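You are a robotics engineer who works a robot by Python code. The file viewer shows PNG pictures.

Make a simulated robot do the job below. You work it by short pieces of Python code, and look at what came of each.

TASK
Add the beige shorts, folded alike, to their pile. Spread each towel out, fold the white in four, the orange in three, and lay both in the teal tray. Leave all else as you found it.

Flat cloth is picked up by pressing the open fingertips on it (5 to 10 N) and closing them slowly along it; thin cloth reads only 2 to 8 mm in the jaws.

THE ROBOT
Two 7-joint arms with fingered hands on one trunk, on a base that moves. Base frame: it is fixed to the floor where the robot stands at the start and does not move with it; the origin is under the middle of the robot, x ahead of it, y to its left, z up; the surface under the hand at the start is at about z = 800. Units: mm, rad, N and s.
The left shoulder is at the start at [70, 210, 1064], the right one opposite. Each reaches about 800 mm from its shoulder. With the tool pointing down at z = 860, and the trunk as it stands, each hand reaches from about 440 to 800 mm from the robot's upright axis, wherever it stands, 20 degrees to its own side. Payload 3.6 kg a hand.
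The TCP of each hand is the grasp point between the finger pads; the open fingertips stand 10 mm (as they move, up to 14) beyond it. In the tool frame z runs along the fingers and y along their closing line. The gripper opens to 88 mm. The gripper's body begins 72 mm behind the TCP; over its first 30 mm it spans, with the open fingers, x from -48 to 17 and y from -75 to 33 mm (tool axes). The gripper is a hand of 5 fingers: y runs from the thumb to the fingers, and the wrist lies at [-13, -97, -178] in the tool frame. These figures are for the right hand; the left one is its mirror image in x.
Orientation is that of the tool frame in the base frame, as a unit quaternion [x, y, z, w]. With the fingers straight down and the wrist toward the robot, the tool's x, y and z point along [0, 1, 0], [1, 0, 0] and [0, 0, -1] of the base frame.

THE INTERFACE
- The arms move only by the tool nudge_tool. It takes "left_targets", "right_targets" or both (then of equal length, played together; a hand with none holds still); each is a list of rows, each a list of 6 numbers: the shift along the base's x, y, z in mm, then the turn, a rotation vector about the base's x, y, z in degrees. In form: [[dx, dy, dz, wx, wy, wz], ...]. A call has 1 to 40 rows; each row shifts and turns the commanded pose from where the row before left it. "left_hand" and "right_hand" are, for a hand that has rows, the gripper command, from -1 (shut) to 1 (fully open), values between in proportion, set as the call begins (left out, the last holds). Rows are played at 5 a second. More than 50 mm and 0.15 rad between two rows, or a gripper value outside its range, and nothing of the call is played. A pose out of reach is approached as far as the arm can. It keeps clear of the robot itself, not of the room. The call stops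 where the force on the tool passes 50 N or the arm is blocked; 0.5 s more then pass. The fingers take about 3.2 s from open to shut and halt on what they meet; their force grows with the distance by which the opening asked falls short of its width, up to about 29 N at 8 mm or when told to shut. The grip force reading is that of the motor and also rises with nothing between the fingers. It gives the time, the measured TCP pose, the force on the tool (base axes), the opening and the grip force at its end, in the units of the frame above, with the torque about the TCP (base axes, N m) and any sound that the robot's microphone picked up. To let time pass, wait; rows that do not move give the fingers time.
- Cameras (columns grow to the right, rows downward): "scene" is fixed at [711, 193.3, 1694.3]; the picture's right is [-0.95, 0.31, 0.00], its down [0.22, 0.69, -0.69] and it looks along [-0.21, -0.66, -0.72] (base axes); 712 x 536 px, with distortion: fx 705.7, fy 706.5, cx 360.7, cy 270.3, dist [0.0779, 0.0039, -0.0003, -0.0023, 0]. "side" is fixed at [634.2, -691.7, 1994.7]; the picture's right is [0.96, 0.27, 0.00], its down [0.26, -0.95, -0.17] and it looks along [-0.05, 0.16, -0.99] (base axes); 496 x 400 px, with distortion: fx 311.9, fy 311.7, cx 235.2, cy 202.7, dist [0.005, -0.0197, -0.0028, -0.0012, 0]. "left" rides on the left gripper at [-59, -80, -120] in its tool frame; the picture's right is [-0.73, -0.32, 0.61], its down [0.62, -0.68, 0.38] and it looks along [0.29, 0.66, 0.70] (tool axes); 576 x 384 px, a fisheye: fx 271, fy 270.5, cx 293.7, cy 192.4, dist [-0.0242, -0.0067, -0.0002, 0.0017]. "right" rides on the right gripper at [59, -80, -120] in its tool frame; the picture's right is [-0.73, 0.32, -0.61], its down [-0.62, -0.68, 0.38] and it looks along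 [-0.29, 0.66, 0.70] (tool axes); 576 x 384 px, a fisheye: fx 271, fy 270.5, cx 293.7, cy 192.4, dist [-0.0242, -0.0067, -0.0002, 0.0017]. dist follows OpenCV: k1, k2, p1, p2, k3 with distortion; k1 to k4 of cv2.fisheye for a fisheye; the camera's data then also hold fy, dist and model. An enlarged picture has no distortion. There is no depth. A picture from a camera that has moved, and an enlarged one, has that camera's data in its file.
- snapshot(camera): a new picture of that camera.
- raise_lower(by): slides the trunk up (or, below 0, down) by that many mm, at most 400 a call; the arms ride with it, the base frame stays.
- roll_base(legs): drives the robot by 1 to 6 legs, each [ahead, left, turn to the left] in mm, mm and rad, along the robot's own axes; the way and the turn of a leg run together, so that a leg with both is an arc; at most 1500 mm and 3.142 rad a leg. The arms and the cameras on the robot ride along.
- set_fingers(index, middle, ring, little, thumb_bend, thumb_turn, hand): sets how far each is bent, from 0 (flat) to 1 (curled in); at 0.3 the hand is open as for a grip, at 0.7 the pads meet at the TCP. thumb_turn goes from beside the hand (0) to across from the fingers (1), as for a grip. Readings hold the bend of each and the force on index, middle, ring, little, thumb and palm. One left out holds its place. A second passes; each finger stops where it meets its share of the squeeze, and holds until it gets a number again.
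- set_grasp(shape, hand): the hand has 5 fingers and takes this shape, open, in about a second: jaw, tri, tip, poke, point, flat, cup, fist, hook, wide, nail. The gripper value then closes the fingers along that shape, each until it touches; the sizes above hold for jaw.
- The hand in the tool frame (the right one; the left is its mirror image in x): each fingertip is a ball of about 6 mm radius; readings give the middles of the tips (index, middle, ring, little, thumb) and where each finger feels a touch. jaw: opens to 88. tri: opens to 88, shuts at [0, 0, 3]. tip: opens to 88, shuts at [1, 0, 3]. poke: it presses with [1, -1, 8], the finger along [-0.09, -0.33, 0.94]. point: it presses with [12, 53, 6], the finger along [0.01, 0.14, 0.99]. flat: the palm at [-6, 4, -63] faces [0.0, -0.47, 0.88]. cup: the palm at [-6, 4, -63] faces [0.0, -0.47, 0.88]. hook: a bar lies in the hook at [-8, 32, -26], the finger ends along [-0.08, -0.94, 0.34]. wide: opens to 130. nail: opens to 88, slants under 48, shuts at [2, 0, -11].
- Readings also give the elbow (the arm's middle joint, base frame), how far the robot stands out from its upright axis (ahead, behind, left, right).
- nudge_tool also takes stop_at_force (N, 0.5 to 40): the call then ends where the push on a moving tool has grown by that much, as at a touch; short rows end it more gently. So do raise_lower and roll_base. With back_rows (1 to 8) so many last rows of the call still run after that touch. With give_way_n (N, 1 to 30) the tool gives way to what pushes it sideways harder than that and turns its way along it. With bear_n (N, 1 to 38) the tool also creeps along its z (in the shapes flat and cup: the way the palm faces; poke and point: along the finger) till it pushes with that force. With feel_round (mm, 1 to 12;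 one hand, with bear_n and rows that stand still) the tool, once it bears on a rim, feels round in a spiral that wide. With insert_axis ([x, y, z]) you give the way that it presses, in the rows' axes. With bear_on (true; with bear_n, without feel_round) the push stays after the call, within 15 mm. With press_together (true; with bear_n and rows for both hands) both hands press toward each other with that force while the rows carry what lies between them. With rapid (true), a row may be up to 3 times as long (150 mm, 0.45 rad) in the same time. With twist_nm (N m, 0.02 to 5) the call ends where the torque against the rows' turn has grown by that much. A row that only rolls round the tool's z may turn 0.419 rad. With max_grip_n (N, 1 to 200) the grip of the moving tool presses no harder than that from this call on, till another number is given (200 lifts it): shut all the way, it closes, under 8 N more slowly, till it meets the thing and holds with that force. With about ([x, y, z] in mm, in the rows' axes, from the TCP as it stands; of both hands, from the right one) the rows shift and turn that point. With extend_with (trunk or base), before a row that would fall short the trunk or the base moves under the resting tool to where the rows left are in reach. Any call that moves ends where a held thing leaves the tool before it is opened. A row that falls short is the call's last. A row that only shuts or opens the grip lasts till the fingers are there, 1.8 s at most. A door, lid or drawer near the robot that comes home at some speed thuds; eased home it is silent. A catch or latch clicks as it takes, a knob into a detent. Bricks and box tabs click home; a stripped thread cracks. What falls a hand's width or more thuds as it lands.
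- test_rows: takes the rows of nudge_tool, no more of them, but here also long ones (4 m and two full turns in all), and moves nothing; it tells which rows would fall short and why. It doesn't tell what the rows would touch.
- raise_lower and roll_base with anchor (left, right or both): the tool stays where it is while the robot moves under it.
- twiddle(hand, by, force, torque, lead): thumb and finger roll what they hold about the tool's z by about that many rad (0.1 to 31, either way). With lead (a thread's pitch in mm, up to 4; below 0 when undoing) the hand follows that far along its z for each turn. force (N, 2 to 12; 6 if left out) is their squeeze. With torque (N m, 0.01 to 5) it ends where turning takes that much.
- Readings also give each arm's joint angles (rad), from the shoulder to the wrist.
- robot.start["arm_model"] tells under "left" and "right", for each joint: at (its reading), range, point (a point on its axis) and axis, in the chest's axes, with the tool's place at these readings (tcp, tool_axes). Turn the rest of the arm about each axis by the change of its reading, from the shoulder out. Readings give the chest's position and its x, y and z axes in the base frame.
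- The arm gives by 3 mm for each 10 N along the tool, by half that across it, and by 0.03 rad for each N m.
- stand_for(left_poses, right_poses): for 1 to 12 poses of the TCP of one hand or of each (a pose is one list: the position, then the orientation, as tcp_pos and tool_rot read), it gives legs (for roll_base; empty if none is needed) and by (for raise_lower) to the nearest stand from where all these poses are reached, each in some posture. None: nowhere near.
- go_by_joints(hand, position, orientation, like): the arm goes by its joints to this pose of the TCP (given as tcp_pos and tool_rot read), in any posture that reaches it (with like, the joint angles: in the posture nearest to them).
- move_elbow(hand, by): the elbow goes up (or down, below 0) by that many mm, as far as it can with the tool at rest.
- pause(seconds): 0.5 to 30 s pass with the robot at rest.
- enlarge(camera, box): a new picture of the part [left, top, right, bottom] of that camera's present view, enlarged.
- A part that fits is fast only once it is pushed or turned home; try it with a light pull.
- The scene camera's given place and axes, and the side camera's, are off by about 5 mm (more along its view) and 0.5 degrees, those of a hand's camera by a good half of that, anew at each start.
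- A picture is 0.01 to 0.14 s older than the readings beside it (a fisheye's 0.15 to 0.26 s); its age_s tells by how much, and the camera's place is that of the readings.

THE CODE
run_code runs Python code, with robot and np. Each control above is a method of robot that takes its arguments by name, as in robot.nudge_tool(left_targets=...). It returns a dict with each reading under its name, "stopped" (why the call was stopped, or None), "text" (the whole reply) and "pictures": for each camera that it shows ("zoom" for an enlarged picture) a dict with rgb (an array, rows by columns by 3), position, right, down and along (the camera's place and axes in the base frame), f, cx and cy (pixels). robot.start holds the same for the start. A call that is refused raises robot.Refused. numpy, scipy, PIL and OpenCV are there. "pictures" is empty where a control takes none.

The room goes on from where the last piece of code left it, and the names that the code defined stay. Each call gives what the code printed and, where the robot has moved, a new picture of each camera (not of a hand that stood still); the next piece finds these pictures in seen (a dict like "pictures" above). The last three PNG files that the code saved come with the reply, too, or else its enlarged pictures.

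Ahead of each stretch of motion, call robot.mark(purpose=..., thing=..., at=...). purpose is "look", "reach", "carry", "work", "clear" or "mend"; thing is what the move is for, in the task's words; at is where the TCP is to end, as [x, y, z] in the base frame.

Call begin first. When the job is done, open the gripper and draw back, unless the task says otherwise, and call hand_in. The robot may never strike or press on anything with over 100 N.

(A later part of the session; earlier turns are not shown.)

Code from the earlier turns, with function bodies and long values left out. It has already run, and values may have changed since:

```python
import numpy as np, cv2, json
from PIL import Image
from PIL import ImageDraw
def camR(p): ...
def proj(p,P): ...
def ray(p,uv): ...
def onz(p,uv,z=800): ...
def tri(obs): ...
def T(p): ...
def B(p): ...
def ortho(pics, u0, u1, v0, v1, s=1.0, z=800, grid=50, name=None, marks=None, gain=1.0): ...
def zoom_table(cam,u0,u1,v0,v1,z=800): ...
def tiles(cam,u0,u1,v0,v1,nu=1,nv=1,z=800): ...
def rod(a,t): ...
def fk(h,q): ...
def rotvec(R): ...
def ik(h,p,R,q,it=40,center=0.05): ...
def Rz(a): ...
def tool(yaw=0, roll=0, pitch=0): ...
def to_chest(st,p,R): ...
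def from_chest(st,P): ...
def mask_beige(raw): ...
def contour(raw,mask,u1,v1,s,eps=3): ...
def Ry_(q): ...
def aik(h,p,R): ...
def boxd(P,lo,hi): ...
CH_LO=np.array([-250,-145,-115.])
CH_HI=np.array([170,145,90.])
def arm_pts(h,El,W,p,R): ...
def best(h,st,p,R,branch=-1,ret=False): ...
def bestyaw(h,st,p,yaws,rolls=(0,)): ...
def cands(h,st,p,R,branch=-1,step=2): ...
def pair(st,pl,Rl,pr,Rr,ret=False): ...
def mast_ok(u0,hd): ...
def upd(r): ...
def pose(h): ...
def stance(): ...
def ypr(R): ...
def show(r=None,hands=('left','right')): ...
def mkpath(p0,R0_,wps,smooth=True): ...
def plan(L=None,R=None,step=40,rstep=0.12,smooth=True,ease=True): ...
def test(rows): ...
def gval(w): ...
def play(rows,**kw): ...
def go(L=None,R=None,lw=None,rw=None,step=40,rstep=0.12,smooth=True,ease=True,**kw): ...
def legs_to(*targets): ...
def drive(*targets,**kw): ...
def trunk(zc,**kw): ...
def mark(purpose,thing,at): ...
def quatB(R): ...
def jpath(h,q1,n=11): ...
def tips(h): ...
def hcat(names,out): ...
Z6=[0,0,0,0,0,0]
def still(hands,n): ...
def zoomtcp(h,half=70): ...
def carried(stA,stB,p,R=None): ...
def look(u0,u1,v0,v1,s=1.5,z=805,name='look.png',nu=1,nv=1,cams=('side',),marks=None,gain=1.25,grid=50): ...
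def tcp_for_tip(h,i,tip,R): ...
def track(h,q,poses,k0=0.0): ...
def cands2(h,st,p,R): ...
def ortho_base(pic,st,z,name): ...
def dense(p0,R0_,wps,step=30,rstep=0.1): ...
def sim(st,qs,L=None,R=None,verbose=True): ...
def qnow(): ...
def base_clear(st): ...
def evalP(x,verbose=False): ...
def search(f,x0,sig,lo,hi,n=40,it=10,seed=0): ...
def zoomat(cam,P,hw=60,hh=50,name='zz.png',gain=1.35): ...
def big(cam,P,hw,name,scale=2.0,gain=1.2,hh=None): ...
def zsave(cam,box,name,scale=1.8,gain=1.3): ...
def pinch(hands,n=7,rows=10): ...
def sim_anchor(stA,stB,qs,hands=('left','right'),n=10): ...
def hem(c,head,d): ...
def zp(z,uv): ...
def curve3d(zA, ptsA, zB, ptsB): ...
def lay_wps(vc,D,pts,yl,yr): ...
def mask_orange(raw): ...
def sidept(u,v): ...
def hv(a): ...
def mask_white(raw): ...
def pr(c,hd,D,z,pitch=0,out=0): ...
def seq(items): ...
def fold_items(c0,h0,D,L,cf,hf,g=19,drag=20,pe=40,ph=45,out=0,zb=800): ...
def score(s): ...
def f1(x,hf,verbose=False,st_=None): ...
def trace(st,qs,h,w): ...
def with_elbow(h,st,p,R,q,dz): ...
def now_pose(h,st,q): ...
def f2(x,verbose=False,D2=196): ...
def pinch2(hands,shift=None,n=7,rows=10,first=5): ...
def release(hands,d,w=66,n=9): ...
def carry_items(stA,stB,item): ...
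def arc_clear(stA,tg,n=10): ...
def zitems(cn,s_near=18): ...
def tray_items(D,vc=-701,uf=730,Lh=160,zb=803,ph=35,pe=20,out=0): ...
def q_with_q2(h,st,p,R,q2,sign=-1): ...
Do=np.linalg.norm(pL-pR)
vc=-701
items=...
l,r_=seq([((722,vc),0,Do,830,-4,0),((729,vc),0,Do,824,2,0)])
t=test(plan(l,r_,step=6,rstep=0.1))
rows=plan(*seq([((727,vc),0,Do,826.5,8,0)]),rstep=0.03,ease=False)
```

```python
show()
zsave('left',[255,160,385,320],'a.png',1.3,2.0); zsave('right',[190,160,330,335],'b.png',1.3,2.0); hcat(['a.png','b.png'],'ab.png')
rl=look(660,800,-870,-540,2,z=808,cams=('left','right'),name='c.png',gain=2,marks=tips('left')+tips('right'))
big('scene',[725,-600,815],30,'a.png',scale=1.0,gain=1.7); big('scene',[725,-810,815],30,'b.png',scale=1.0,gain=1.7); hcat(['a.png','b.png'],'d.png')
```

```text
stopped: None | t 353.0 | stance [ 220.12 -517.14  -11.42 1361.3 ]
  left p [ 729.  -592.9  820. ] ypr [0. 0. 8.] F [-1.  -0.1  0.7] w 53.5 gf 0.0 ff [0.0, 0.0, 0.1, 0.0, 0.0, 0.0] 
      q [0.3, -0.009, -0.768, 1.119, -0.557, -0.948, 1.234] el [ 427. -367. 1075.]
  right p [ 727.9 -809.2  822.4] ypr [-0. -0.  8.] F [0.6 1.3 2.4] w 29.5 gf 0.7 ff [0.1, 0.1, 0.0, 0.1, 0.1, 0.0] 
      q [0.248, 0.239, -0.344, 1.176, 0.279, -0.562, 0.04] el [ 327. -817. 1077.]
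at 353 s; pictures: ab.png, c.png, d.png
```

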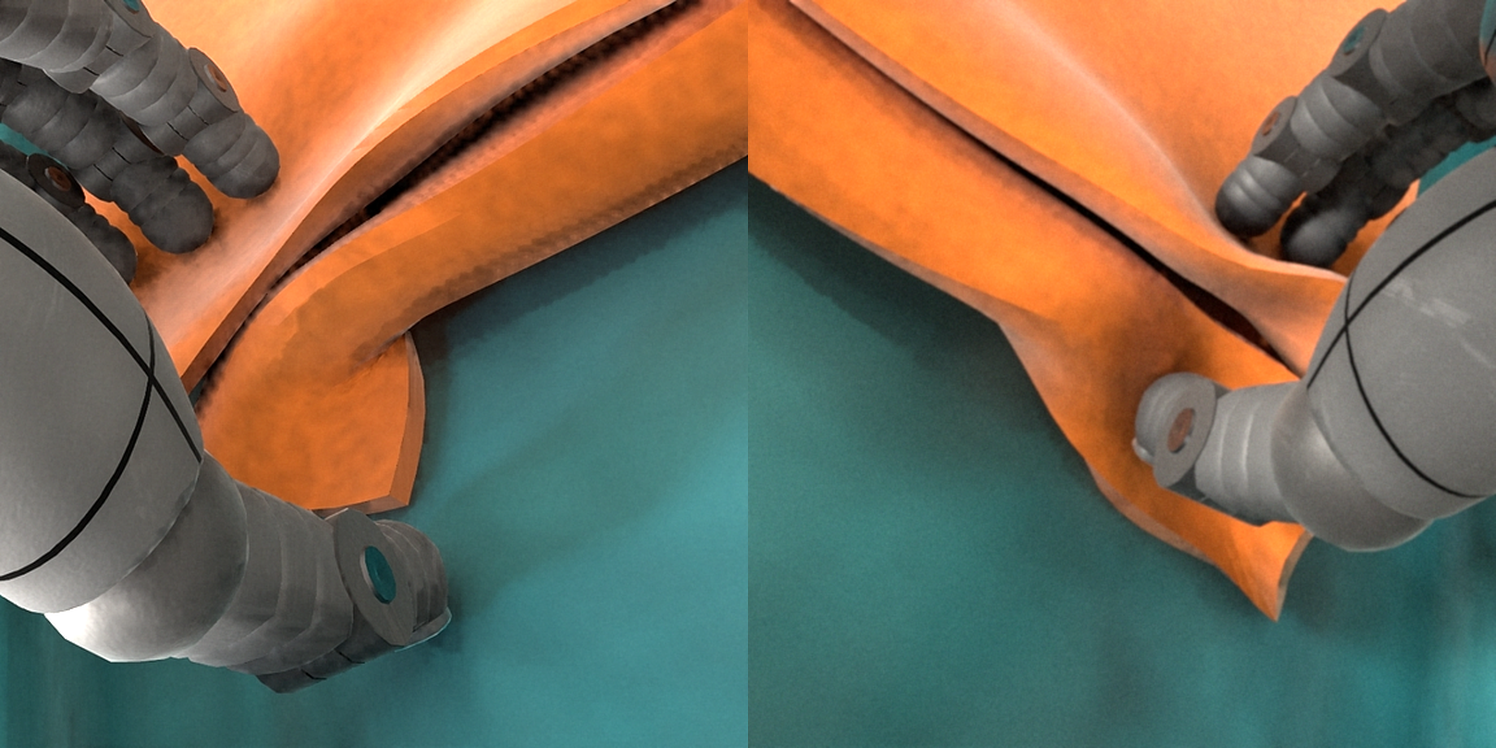

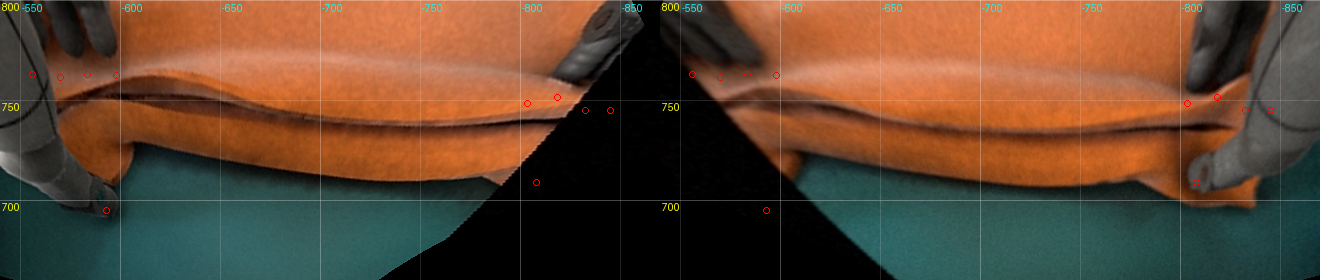

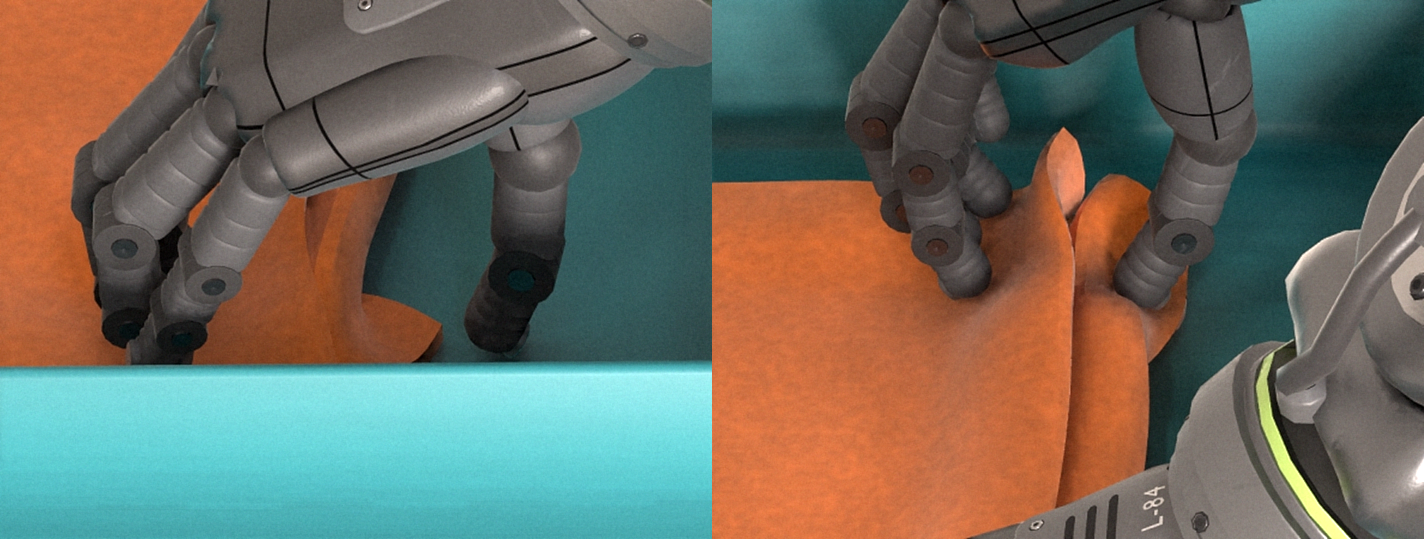

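```python
pL,RL=pose('left'); Rl=tool(-10,0,19)
p1=tcp_for_tip('left',4,[700,-593,826],tool(-4,0,14)); p2=tcp_for_tip('left',4,[714,-593.5,820],Rl); print(p1,p2)
l=[(p1,tool(-4,0,14)),(p2+[-2,0,5],Rl),(p2,Rl)]
t=test(plan(l+[(p2+[-8,28,-4],Rl)],None,step=8))
if 'every row' in t:
    mark('mend','orange towel',p2)
    r=go(L=l,step=8); 
    r=play(still(('left',),4),bear_n=4); show()
    print(np.round(tips('left')),np.round(tips('right')))
    zsave('left',[255,160,385,320],'a.png',1.0,2.0); zsave('right',[190,160,330,335],'b.png',1.0,2.0); hcat(['a.png','b.png'],'ab.png')
    big('scene',[725,-600,815],30,'c.png',scale=1.0,gain=1.7)
```

```text
[ 733.09 -595.21  836.43] [ 745.66 -598.98  833.28]
9 rows: every row is in reach
stopped: None | t 355.5 | stance [ 220.12 -517.14  -11.42 1361.3 ]
  left p [ 746.7 -598.8  828.5] ypr [-10.   0.  19.] F [-1.5  0.1  0.2] w 54.5 gf 0.0 ff [0.0, 0.0, 0.0, 0.0, 0.0, 0.1] 
      q [0.293, 0.058, -0.826, 1.122, -0.728, -0.74, 1.321] el [ 429. -348. 1073.]
  right p [ 727.8 -809.1  822.3] ypr [-0. -0.  8.] F [0.3 1.3 2.1] w 29.2 gf 0.5 ff [0.1, 0.0, 0.0, 0.0, 0.0, 0.0] 
      q [0.248, 0.239, -0.342, 1.176, 0.279, -0.562, 0.04] el [ 327. -817. 1077.]
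[[ 777. -609.  835.]
 [ 781. -596.  836.]
 [ 781. -582.  840.]
 [ 783. -568.  850.]
 [ 715. -593.  815.]] [[ 748. -804.  823.]
 [ 751. -819.  822.]
 [ 744. -832.  824.]
 [ 744. -845.  835.]
 [ 709. -808.  817.]]
at 356 s; pictures: scene, left, side, ab.png, c.png
```

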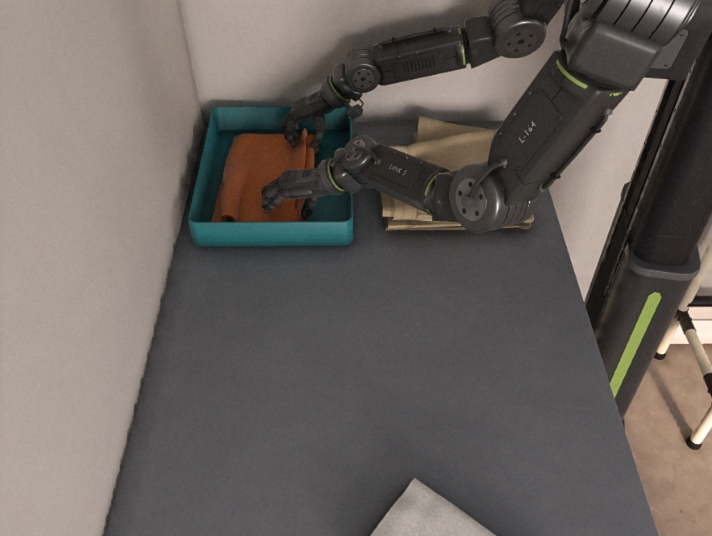

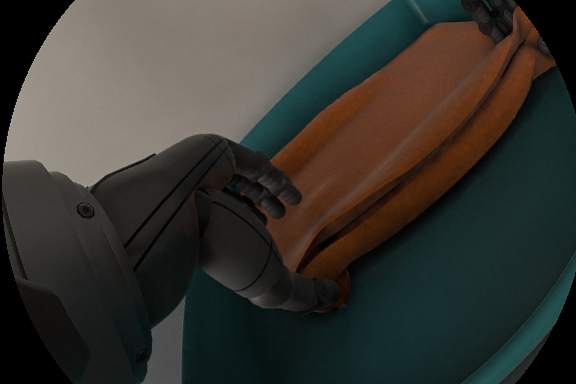

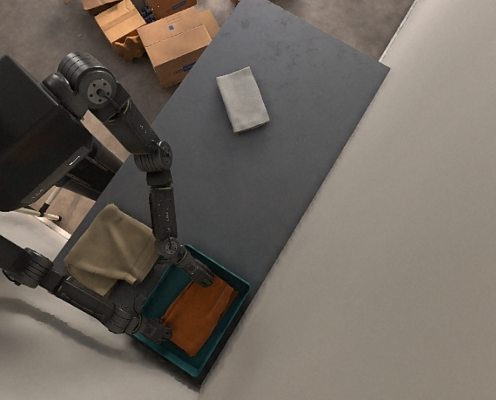

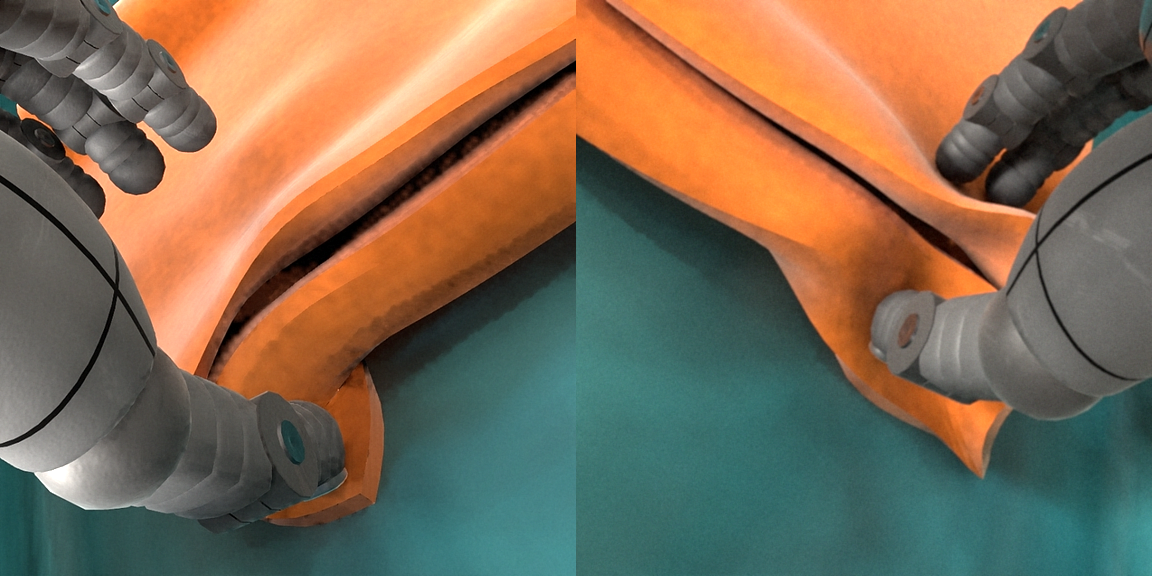

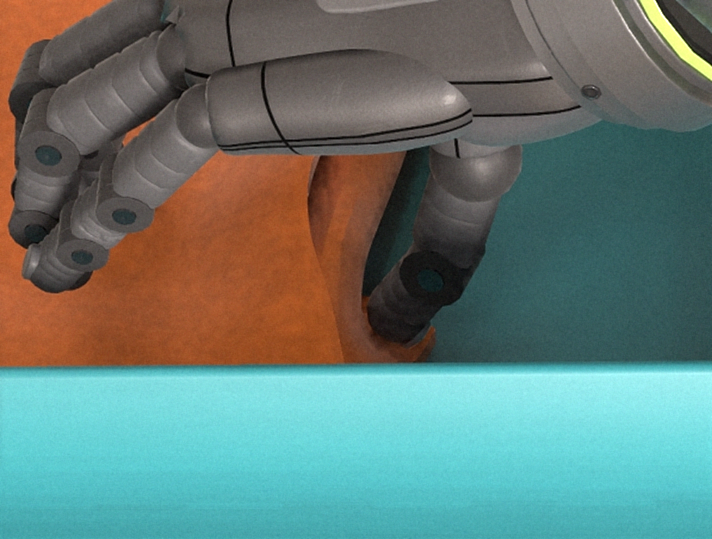

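```python
def steps(d,n): return [[float(x) for x in B(np.array(d,float)/n)]+[0,0,0] for _ in range(n)]
rows={'left_targets':[Z6]*2+steps([-14,28,0],8)+[Z6],'right_targets':[Z6]*11}
mark('mend','orange towel',pose('left')[0]+[-14,28,0])
r=play(rows,bear_n=4,right_hand=gval(62)); show()
print(np.round(tips('left')),np.round(tips('right')))
zoomtcp('left',130); zoomtcp('right',130); hcat(['left_z.png','right_z.png'],'zz.png')
raws=look(610,940,-900,-500,1.8,z=815,cams=('side',),name='a.png',gain=1.5)
big('scene',[770,-700,830],105,'b.png',scale=1.4,gain=1.3)
```

```text
stopped: None | t 358.6 | stance [ 220.12 -517.14  -11.42 1361.4 ]
  left p [ 734.9 -572.6  826.5] ypr [-10.  -0.  19.] F [-0.2 -3.2  8.1] w 54.8 gf 0.0 ff [0.1, 0.1, 0.0, 0.0, 0.0, 0.0] 
      q [0.232, 0.133, -0.813, 1.229, -0.703, -0.744, 1.3] el [ 416. -321. 1068.]
  right p [ 728.  -808.8  820.4] ypr [-0. -0.  8.] F [0.5 1.6 3.4] w 36.0 gf 0.4 ff [0.0, 0.1, 0.0, 0.0, 0.0, 0.1] 
      q [0.253, 0.236, -0.346, 1.159, 0.281, -0.552, 0.037] el [ 329. -816. 1077.]
[[ 765. -583.  833.]
 [ 769. -569.  834.]
 [ 769. -555.  838.]
 [ 771. -542.  847.]
 [ 705. -568.  814.]] [[ 751. -804.  821.]
 [ 753. -817.  820.]
 [ 746. -831.  823.]
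 [ 747. -845.  834.]
 [ 706. -808.  816.]]
at 359 s; pictures: scene, right, left, side, zz.png, a.png, b.png
```

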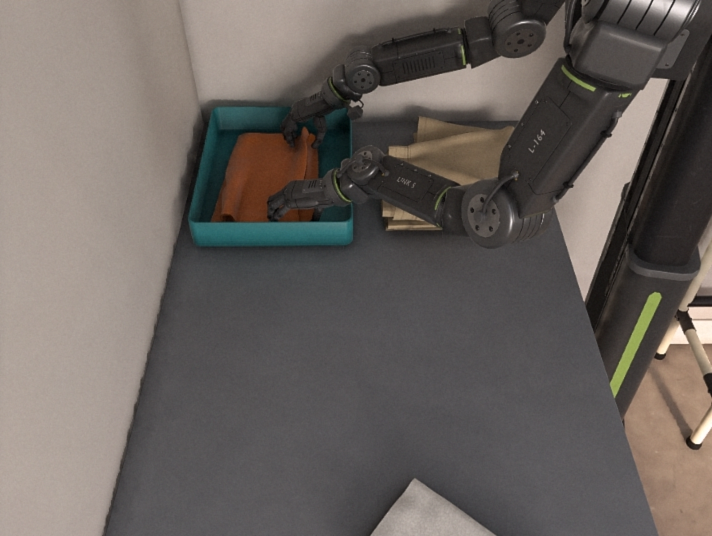

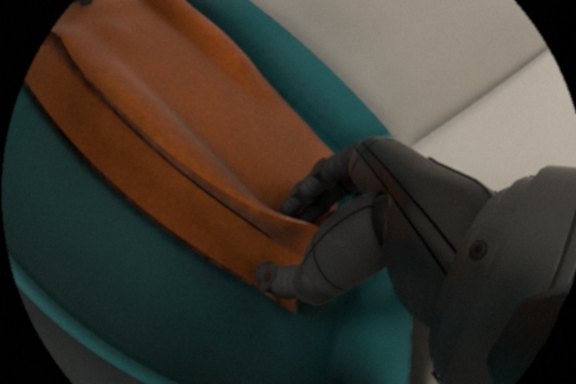

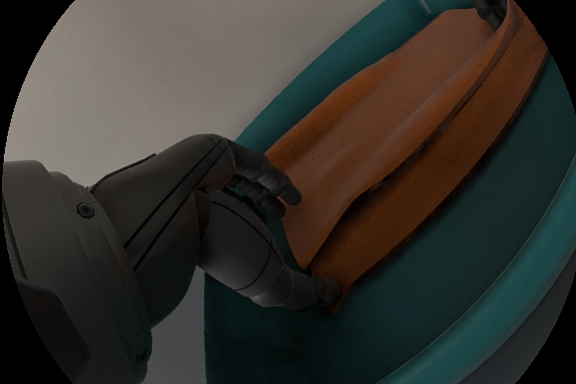

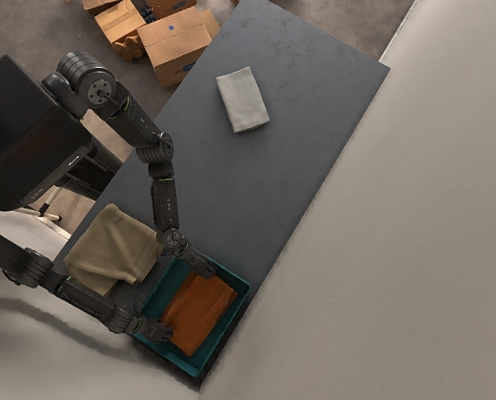

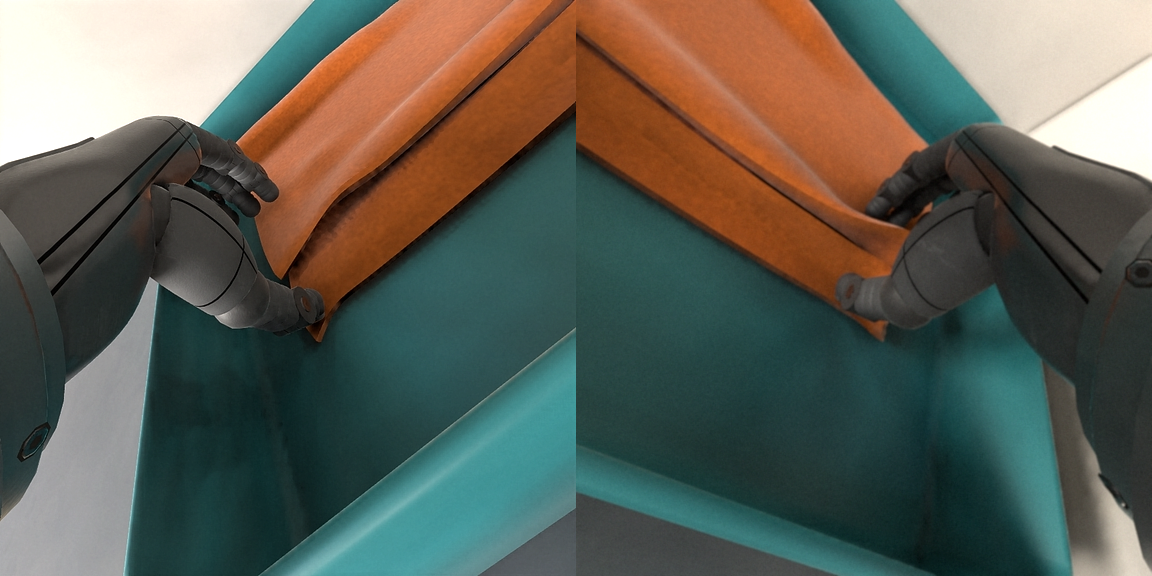

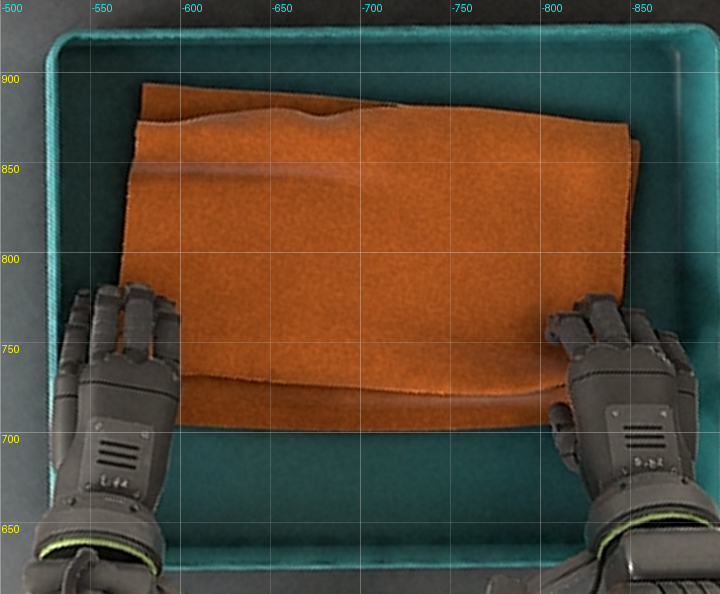

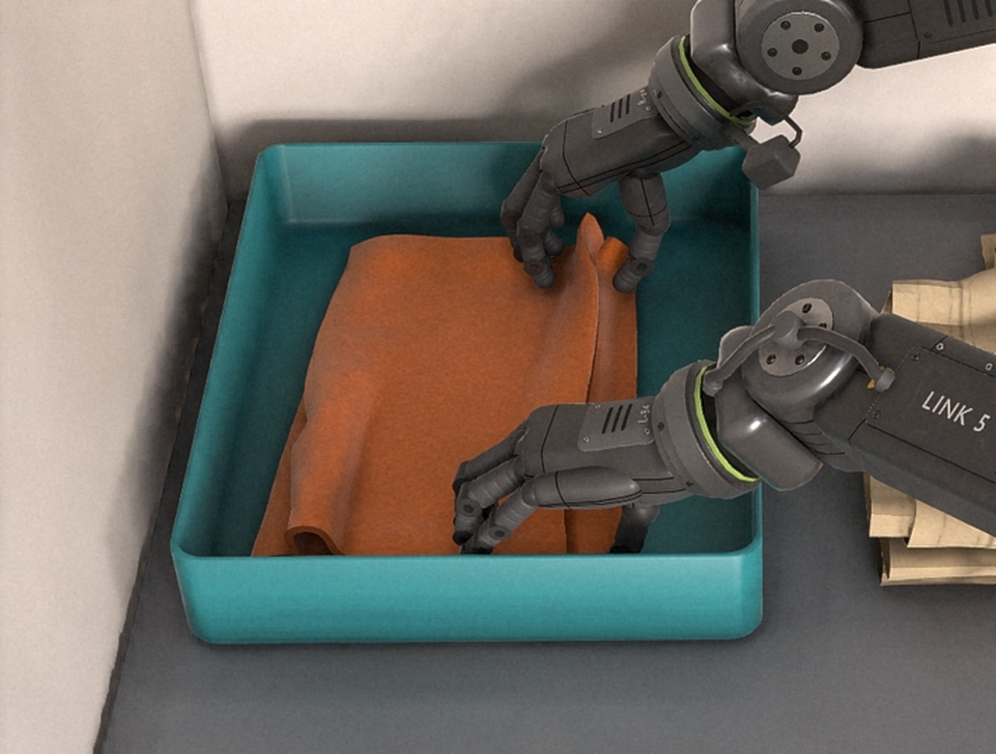

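```python
th=np.array(tips('right')[4]); Rr=tool(0,0,20)
pa=tcp_for_tip('right',4,th+[0,0,-1],Rr); pb=tcp_for_tip('right',4,th+[-17,0,-2.5],Rr); print(pa,pb)
pL,RL=pose('left')
mark('mend','orange towel',pb)
r=go(R=[(pa,Rr),(pb,Rr)],step=5,rstep=0.08,smooth=False); show(hands=('right',))
mark('clear','orange towel',pb+[0,0,40])
r=go([(pL+[0,0,12],RL),(pL+[15,-10,45],tool(-6,0,16))],[(pb+[0,0,12],Rr),(pb+[0,8,50],Rr)],lw=40,rw=50,step=12); show()
raws=look(610,940,-900,-500,1.8,z=815,cams=('side',),name='a.png',gain=1.5)
big('scene',[770,-700,830],105,'b.png',scale=1.4,gain=1.3)
zoomtcp('left',150); zoomtcp('right',150); hcat(['left_z.png','right_z.png'],'zz.png')
```

```text
[ 726.59 -808.8   823.75] [ 709.59 -808.8   822.25]
stopped: None | t 361.0 | stance [ 220.21 -517.11  -11.42 1361.5 ]
  right p [ 711.3 -807.9  829.1] ypr [-0.  0. 20.] F [ 3.6  2.8 19.2] w 65.0 gf 0.2 ff [0.1, 0.1, 0.1, 0.0, 0.0, 0.0] 
      q [0.108, 0.255, -0.302, 1.262, 0.257, -0.307, 0.035] el [ 286. -815. 1067.]
stopped: None | t 362.6 | stance [ 220.12 -517.14  -11.42 1361.3 ]
  left p [ 750.3 -582.   868.1] ypr [-6.  0. 16.] F [-0.9  0.8 -1.2] w 40.0 gf 0.0 ff [0.1, 0.1, 0.0, 0.0, 0.0, 0.0] 
      q [0.276, 0.108, -0.778, 1.337, -0.55, -0.909, 1.138] el [ 427. -330. 1071.]
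  right p [ 708.3 -802.2  864. ] ypr [-0.  0. 20.] F [-1.2  1.2 -0.1] w 49.2 gf 0.0 ff [0.1, 0.1, 0.0, 0.1, 0.0, 0.0] 
      q [0.047, 0.253, -0.258, 1.454, 0.213, -0.44, 0.052] el [ 269. -812. 1064.]
at 363 s; pictures: scene, right, left, side, a.png, b.png, zz.png
```

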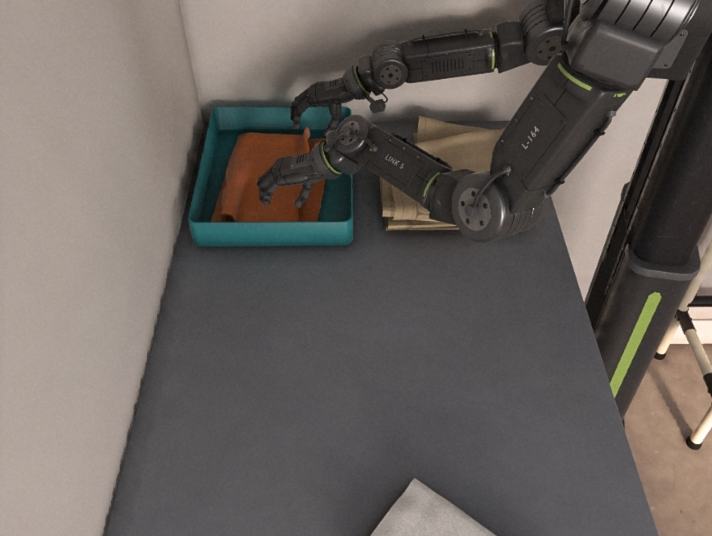

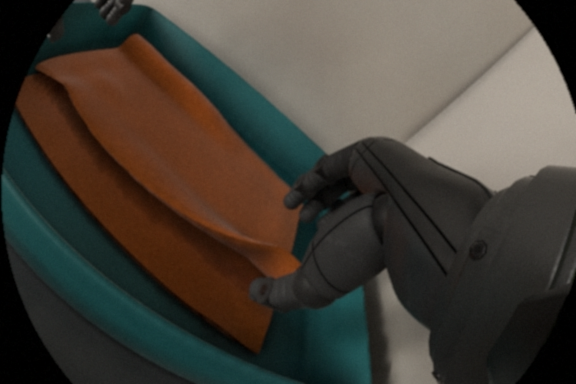

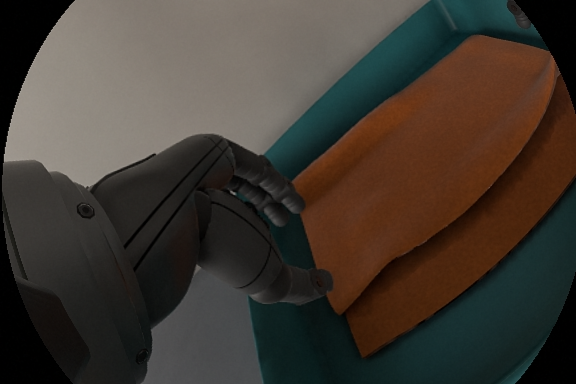

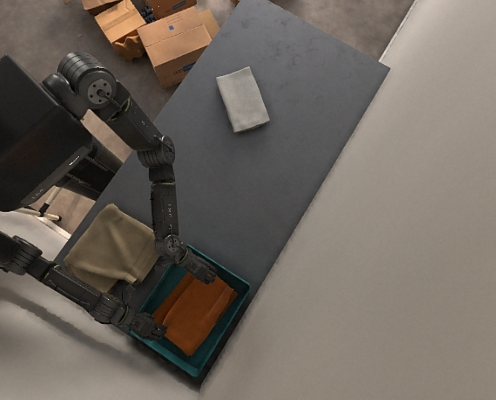

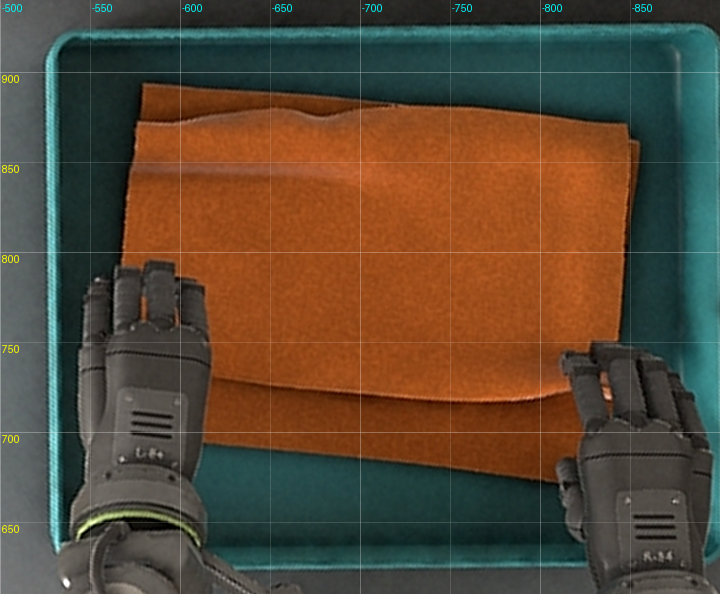

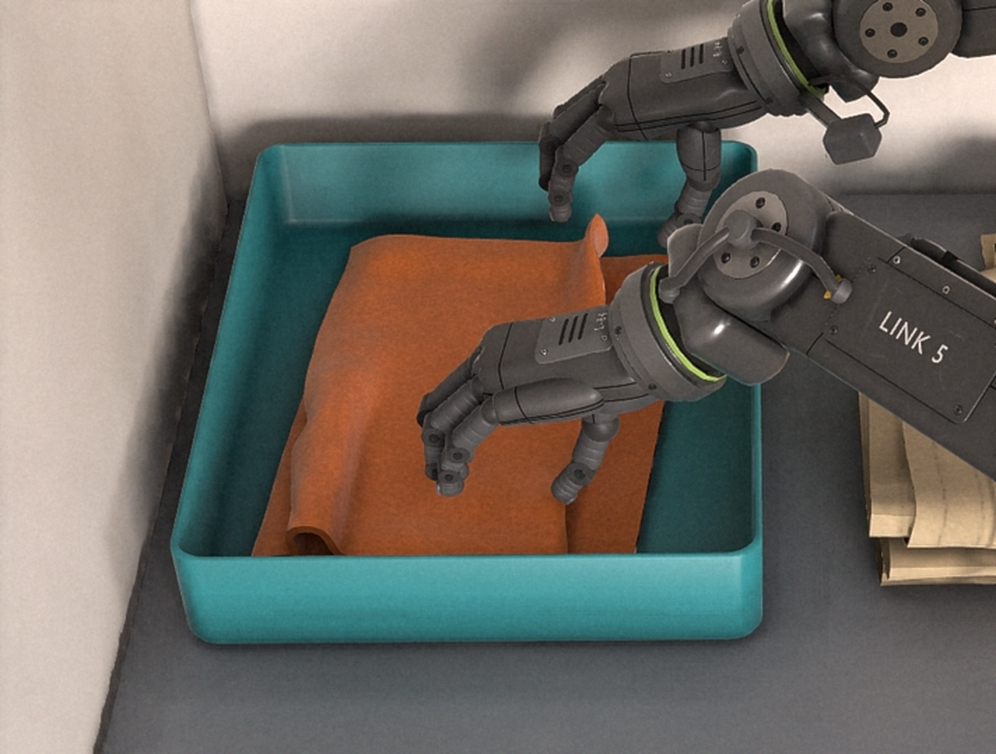

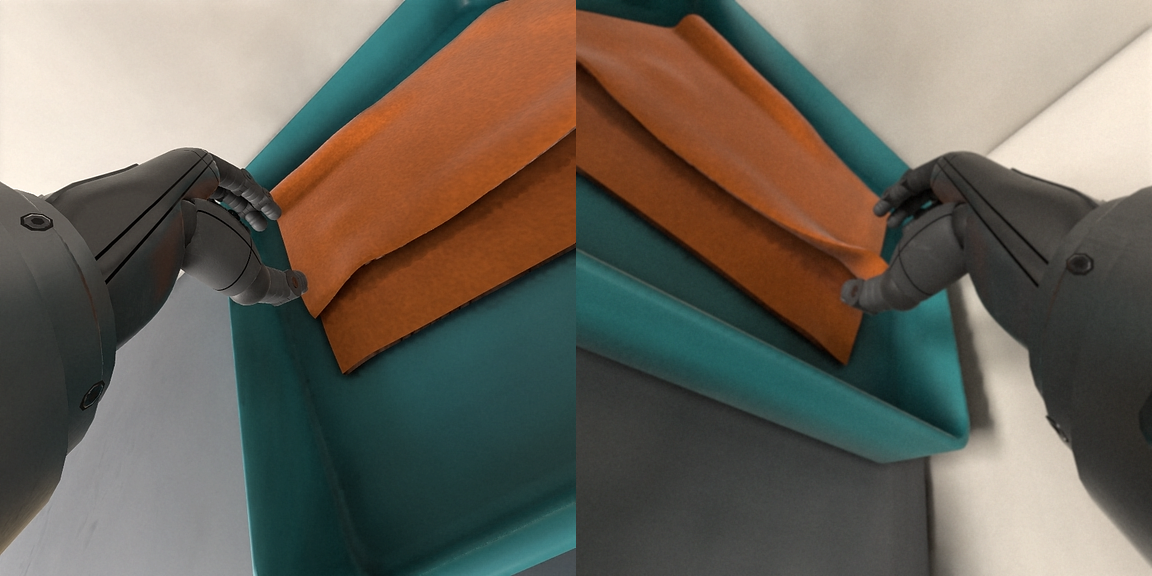

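```python
st=stance(); q0=qnow()
Rr=tool(0,0,-4); Rl=tool(-4,0,4)
def tcpw(R,tip,w,i=1):
    loc=np.array([0,w/2+6.5,4.0]); return np.array(tip,float)-R@loc
r_=[(tcpw(Rr,[754,-812,862],30),tool(0,0,6)),(tcpw(Rr,[752,-812,838],30),Rr),(tcpw(Rr,[734,-812,828],30),Rr),(tcpw(Rr,[716,-812,824.5],30),Rr)]
l=[(np.array([810,-590,872.]),tool(-5,0,10)),(np.array([848,-595,866.]),Rl),(np.array([856,-596,848.]),Rl),(np.array([856,-596,831.]),Rl)]
s=sim(st,q0,l,r_); t=test(plan(l,r_,step=14))
```

```text
left {'err': 59.4, 'mg': 0.0, 'j': 4, 'q2min': -0.3, 'q4min': 0.03, 'q6': 0.91, 'dq': 0.3, 'chest': 90, 'vmin': -594, 'vmax': -335, 'zmin': 1005, 'el': [541.0, -450.0, 1178.0], 'q': [0.82, -0.23, -0.5, 0.2, -0.46, -0.5, 1.04]}
   right {'err': 0.0, 'mg': 0.54, 'j': 6, 'q2min': 0.24, 'q4min': 1.18, 'q6': 0.88, 'dq': 0.04, 'chest': 146, 'vmin': -831, 'vmax': -814, 'zmin': 1004, 'el': [325.0, -831.0, 1080.0], 'q': [0.24, 0.29, -0.36, 1.3, 0.32, -0.86, 0.08]}
   gap 73
12 rows: left hand would fall short: row 11, 12 (row 11: the arm is stretched; short by 9.0 mm and 0.0 rad; the last pose is in reach with the trunk moved by -100.0 mm; with extend_with the robot looks for a place from which the rows are in reach)
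at 363 s; pictures: scene, side
```

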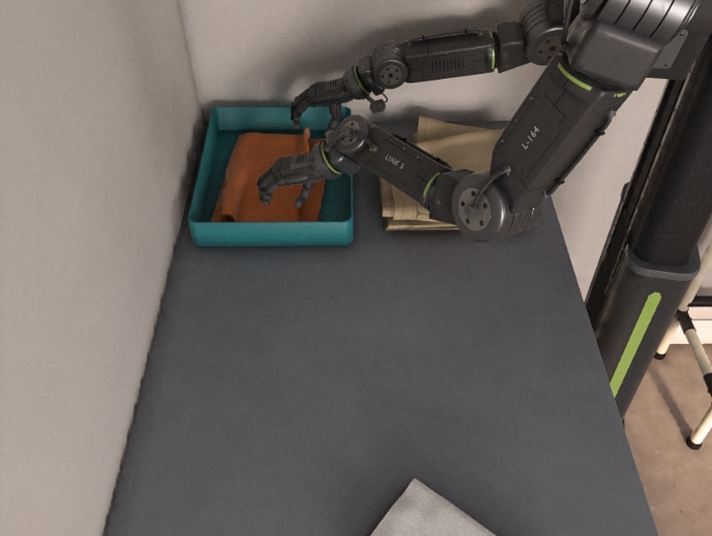

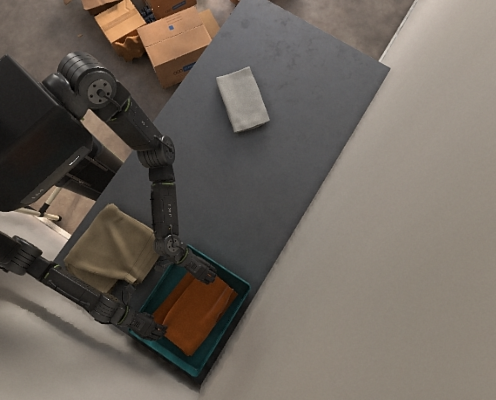

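```python
for zc in (1300,1270,1250):
    s2=st[:3]+(zc,); qa=sim_anchor(st,s2,q0)
    P,R_,pts,_=fk('right',qa['right']); print(zc,np.round(from_chest(s2,pts[3])))
    for yaw,pit in ((-4,4),(-12,6)):
        Rl=tool(yaw,0,pit)
        l=[(np.array([810,-590,872.]),tool(-5,0,10)),(np.array([848,-595,866.]),Rl),(np.array([856,-596,848.]),Rl),(np.array([856,-596,831.]),Rl)]
        s=sim(s2,qa,l,r_,verbose=False); print('  ',yaw,{h:[float(s[h][k]) for k in ('err','q2min','q6','q4min','chest','dq','vmin','zmin')] for h in ('left','right')},s['right']['el'])
print(CH_LO,CH_HI)
```

```text
1300 [ 266. -822. 1006.]
   -4 {'left': [0.0, -0.05, 1.08, 0.8, 98.0, 0.04, -576.0, 1002.0], 'right': [0.0, 0.28, 1.08, 1.41, 152.0, 0.04, -844.0, 1004.0]} [ 319. -844. 1022.]
   -12 {'left': [0.0, 0.0, 1.08, 0.87, 104.0, 0.04, -566.0, 998.0], 'right': [0.0, 0.28, 1.08, 1.41, 152.0, 0.04, -844.0, 1004.0]} [ 319. -844. 1022.]
1270 [ 267. -826.  977.]
   -4 {'left': [0.0, -0.03, 1.17, 0.95, 101.0, 0.04, -576.0, 986.0], 'right': [0.0, 0.3, 1.18, 1.5, 154.0, 0.04, -850.0, 978.0]} [ 320. -850.  994.]
   -12 {'left': [0.0, 0.03, 1.17, 1.01, 107.0, 0.04, -566.0, 986.0], 'right': [0.0, 0.3, 1.18, 1.5, 154.0, 0.04, -850.0, 978.0]} [ 320. -850.  994.]
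1250 [ 270. -830.  958.]
   -4 {'left': [0.0, -0.01, 1.22, 1.03, 102.0, 0.04, -576.0, 967.0], 'right': [0.0, 0.31, 1.24, 1.55, 151.0, 0.04, -854.0, 960.0]} [ 322. -854.  977.]
   -12 {'left': [0.0, 0.04, 1.22, 1.09, 109.0, 0.04, -566.0, 967.0], 'right': [0.0, 0.31, 1.24, 1.55, 151.0, 0.04, -854.0, 960.0]} [ 322. -854.  977.]
[-250. -145. -115.] [170. 145.  90.]
at 363 s; pictures: none, as the robot has not moved
```

```python
Rl=tool(-6,0,5)
r_=[(tcpw(Rr,[754,-812,862],30),tool(0,0,6)),(tcpw(Rr,[752,-812,838],30),Rr),(tcpw(Rr,[734,-812,828],30),Rr),(tcpw(Rr,[716,-812,824.5],30),Rr),(tcpw(Rr,[715,-812,840],30),Rr),(np.array([725,-790,940.]),tool(0,0,15))]
pL,RL=pose('left'); pe=np.array([856,-596,891.])
l=[(pL+(pe-pL)*k,tool(-6,0,16-11*k)) for k in (0.2,0.4,0.55,0.7,0.8,1.0)]
s=sim(st,q0,l,r_); t=test(plan(l,r_,step=14))
if 'every row' in t and s['right']['vmin']>-838:
    mark('mend','orange towel',r_[3][0])
    r=go(l,r_,lw=44,rw=30,step=14); show()
    raws=look(610,940,-900,-500,1.8,z=815,cams=('side',),name='a.png',gain=1.5)
    big('scene',[770,-700,830],105,'b.png',scale=1.4,gain=1.3)
    zsave('left',[200,90,440,330],'c.png',1.3,1.8)
```

```text
left {'err': 0.0, 'mg': 0.37, 'j': 2, 'q2min': -0.04, 'q4min': 0.82, 'q6': 0.92, 'dq': 0.02, 'chest': 100, 'vmin': -572, 'vmax': -333, 'zmin': 1015, 'el': [527.0, -393.0, 1135.0], 'q': [0.67, -0.04, -0.69, 0.82, -0.16, -0.85, 0.87]}
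   right {'err': 0.0, 'mg': 0.5, 'j': 6, 'q2min': 0.24, 'q4min': 1.18, 'q6': 0.91, 'dq': 0.05, 'chest': 146, 'vmin': -837, 'vmax': -803, 'zmin': 1004, 'el': [295.0, -834.0, 1074.0], 'q': [0.13, 0.32, -0.32, 1.68, 0.19, -0.81, 0.19]}
   gap 71
17 rows: every row is in reach
stopped: None | t 366.6 | stance [ 220.12 -517.14  -11.42 1361.6 ]
  left p [ 856.7 -596.4  890.6] ypr [-6. -0.  5.] F [-1.4  0.1 -0.7] w 43.2 gf 0.0 ff [0.1, 0.1, 0.0, 0.0, 0.1, 0.1] 
      q [0.705, -0.017, -0.771, 0.799, -0.101, -0.838, 0.911] el [ 529. -390. 1142.]
  right p [ 724.8 -789.8  939.9] ypr [ 0. -0. 15.] F [-1.  -0.   0.8] w 31.0 gf 0.0 ff [0.1, 0.0, 0.0, 0.0, 0.0, 0.0] 
      q [0.129, 0.274, -0.276, 1.681, 0.192, -0.819, 0.133] el [ 291. -822. 1070.]
at 367 s; pictures: scene, right, left, side, a.png, b.png, c.png
```

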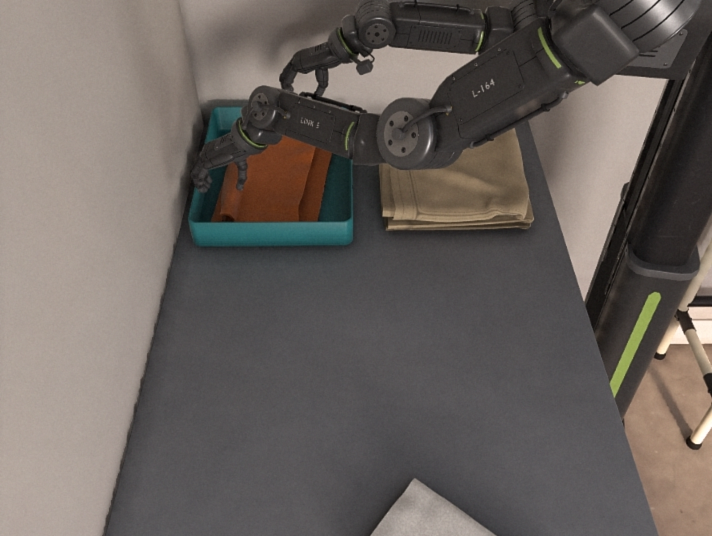

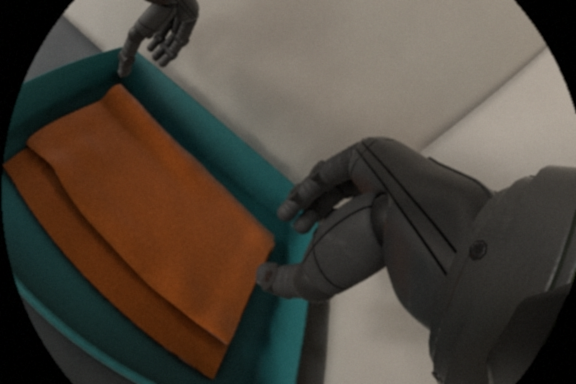

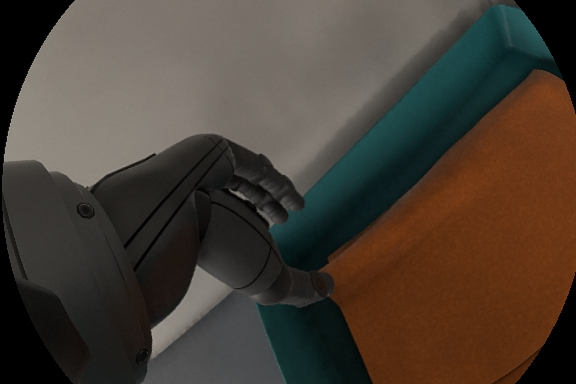

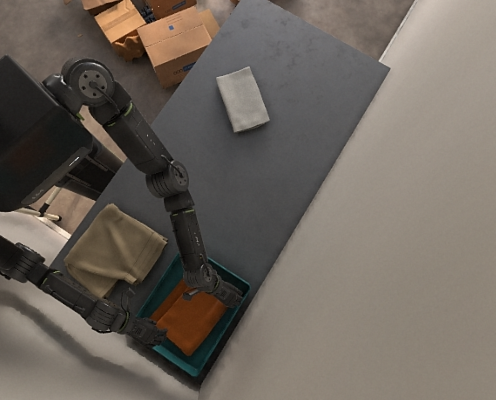

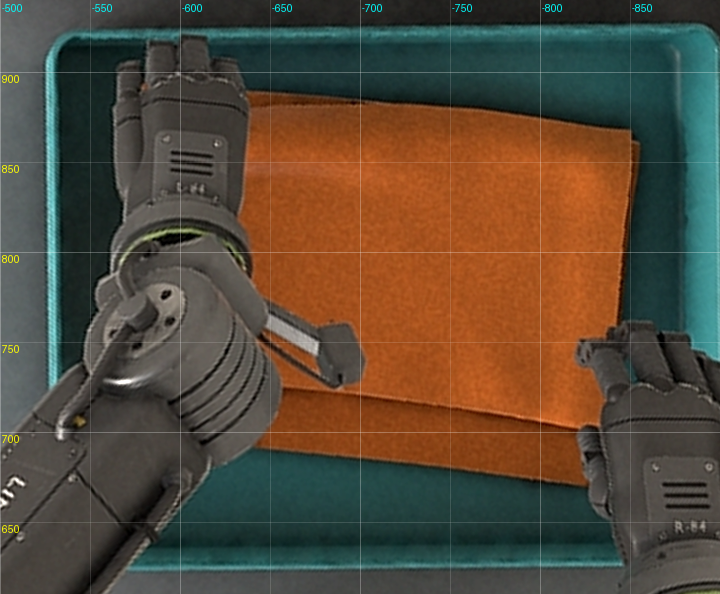

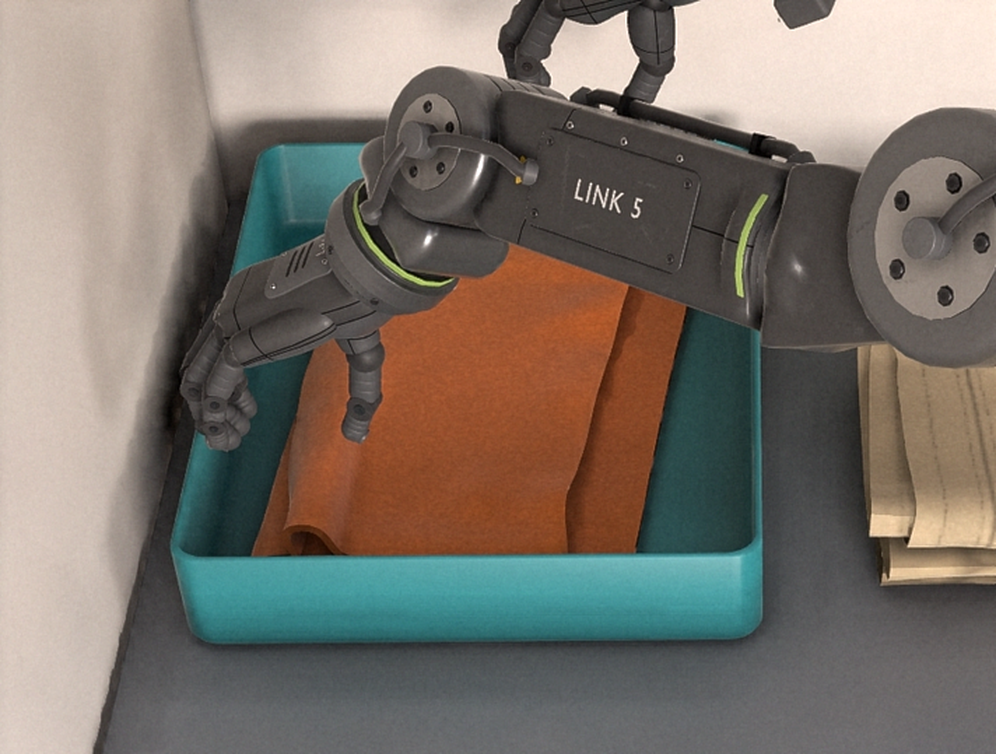

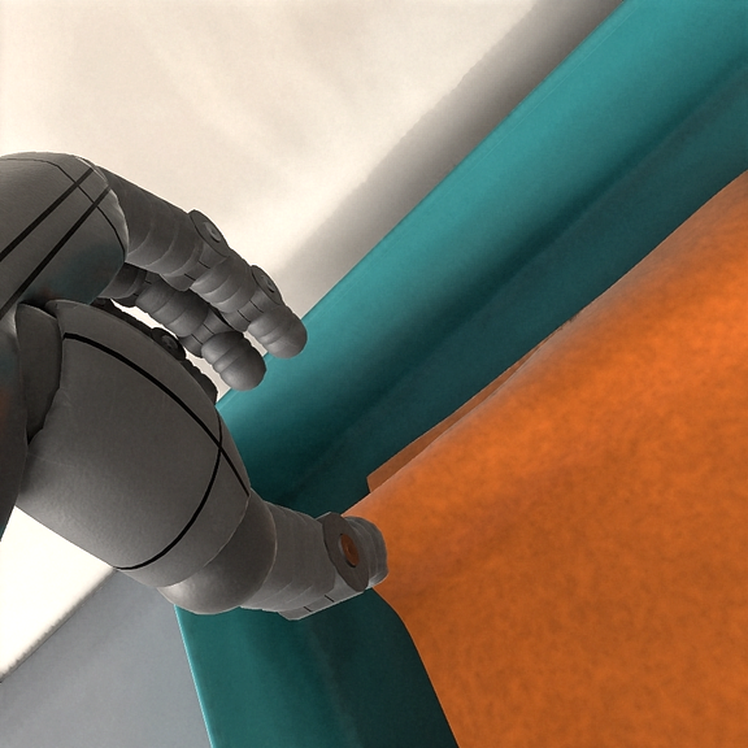

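```python
z=big('scene',[858,-580,828],16,'a.png',scale=1.3,gain=1.7)
im=Image.open('a.png'); d=ImageDraw.Draw(im)
for u in range(830,901,10):
    for zz in (816,826,836):
        c=proj(z,B([u,-571,zz]))*1.3; d.ellipse([c[0]-2,c[1]-2,c[0]+2,c[1]+2],outline=(255,255,0)); 
        if zz==836: d.text((c[0]-8,c[1]-14),str(u),fill=(255,255,255))
im.save('a.png')
```

```text
at 367 s; pictures: a.png
```

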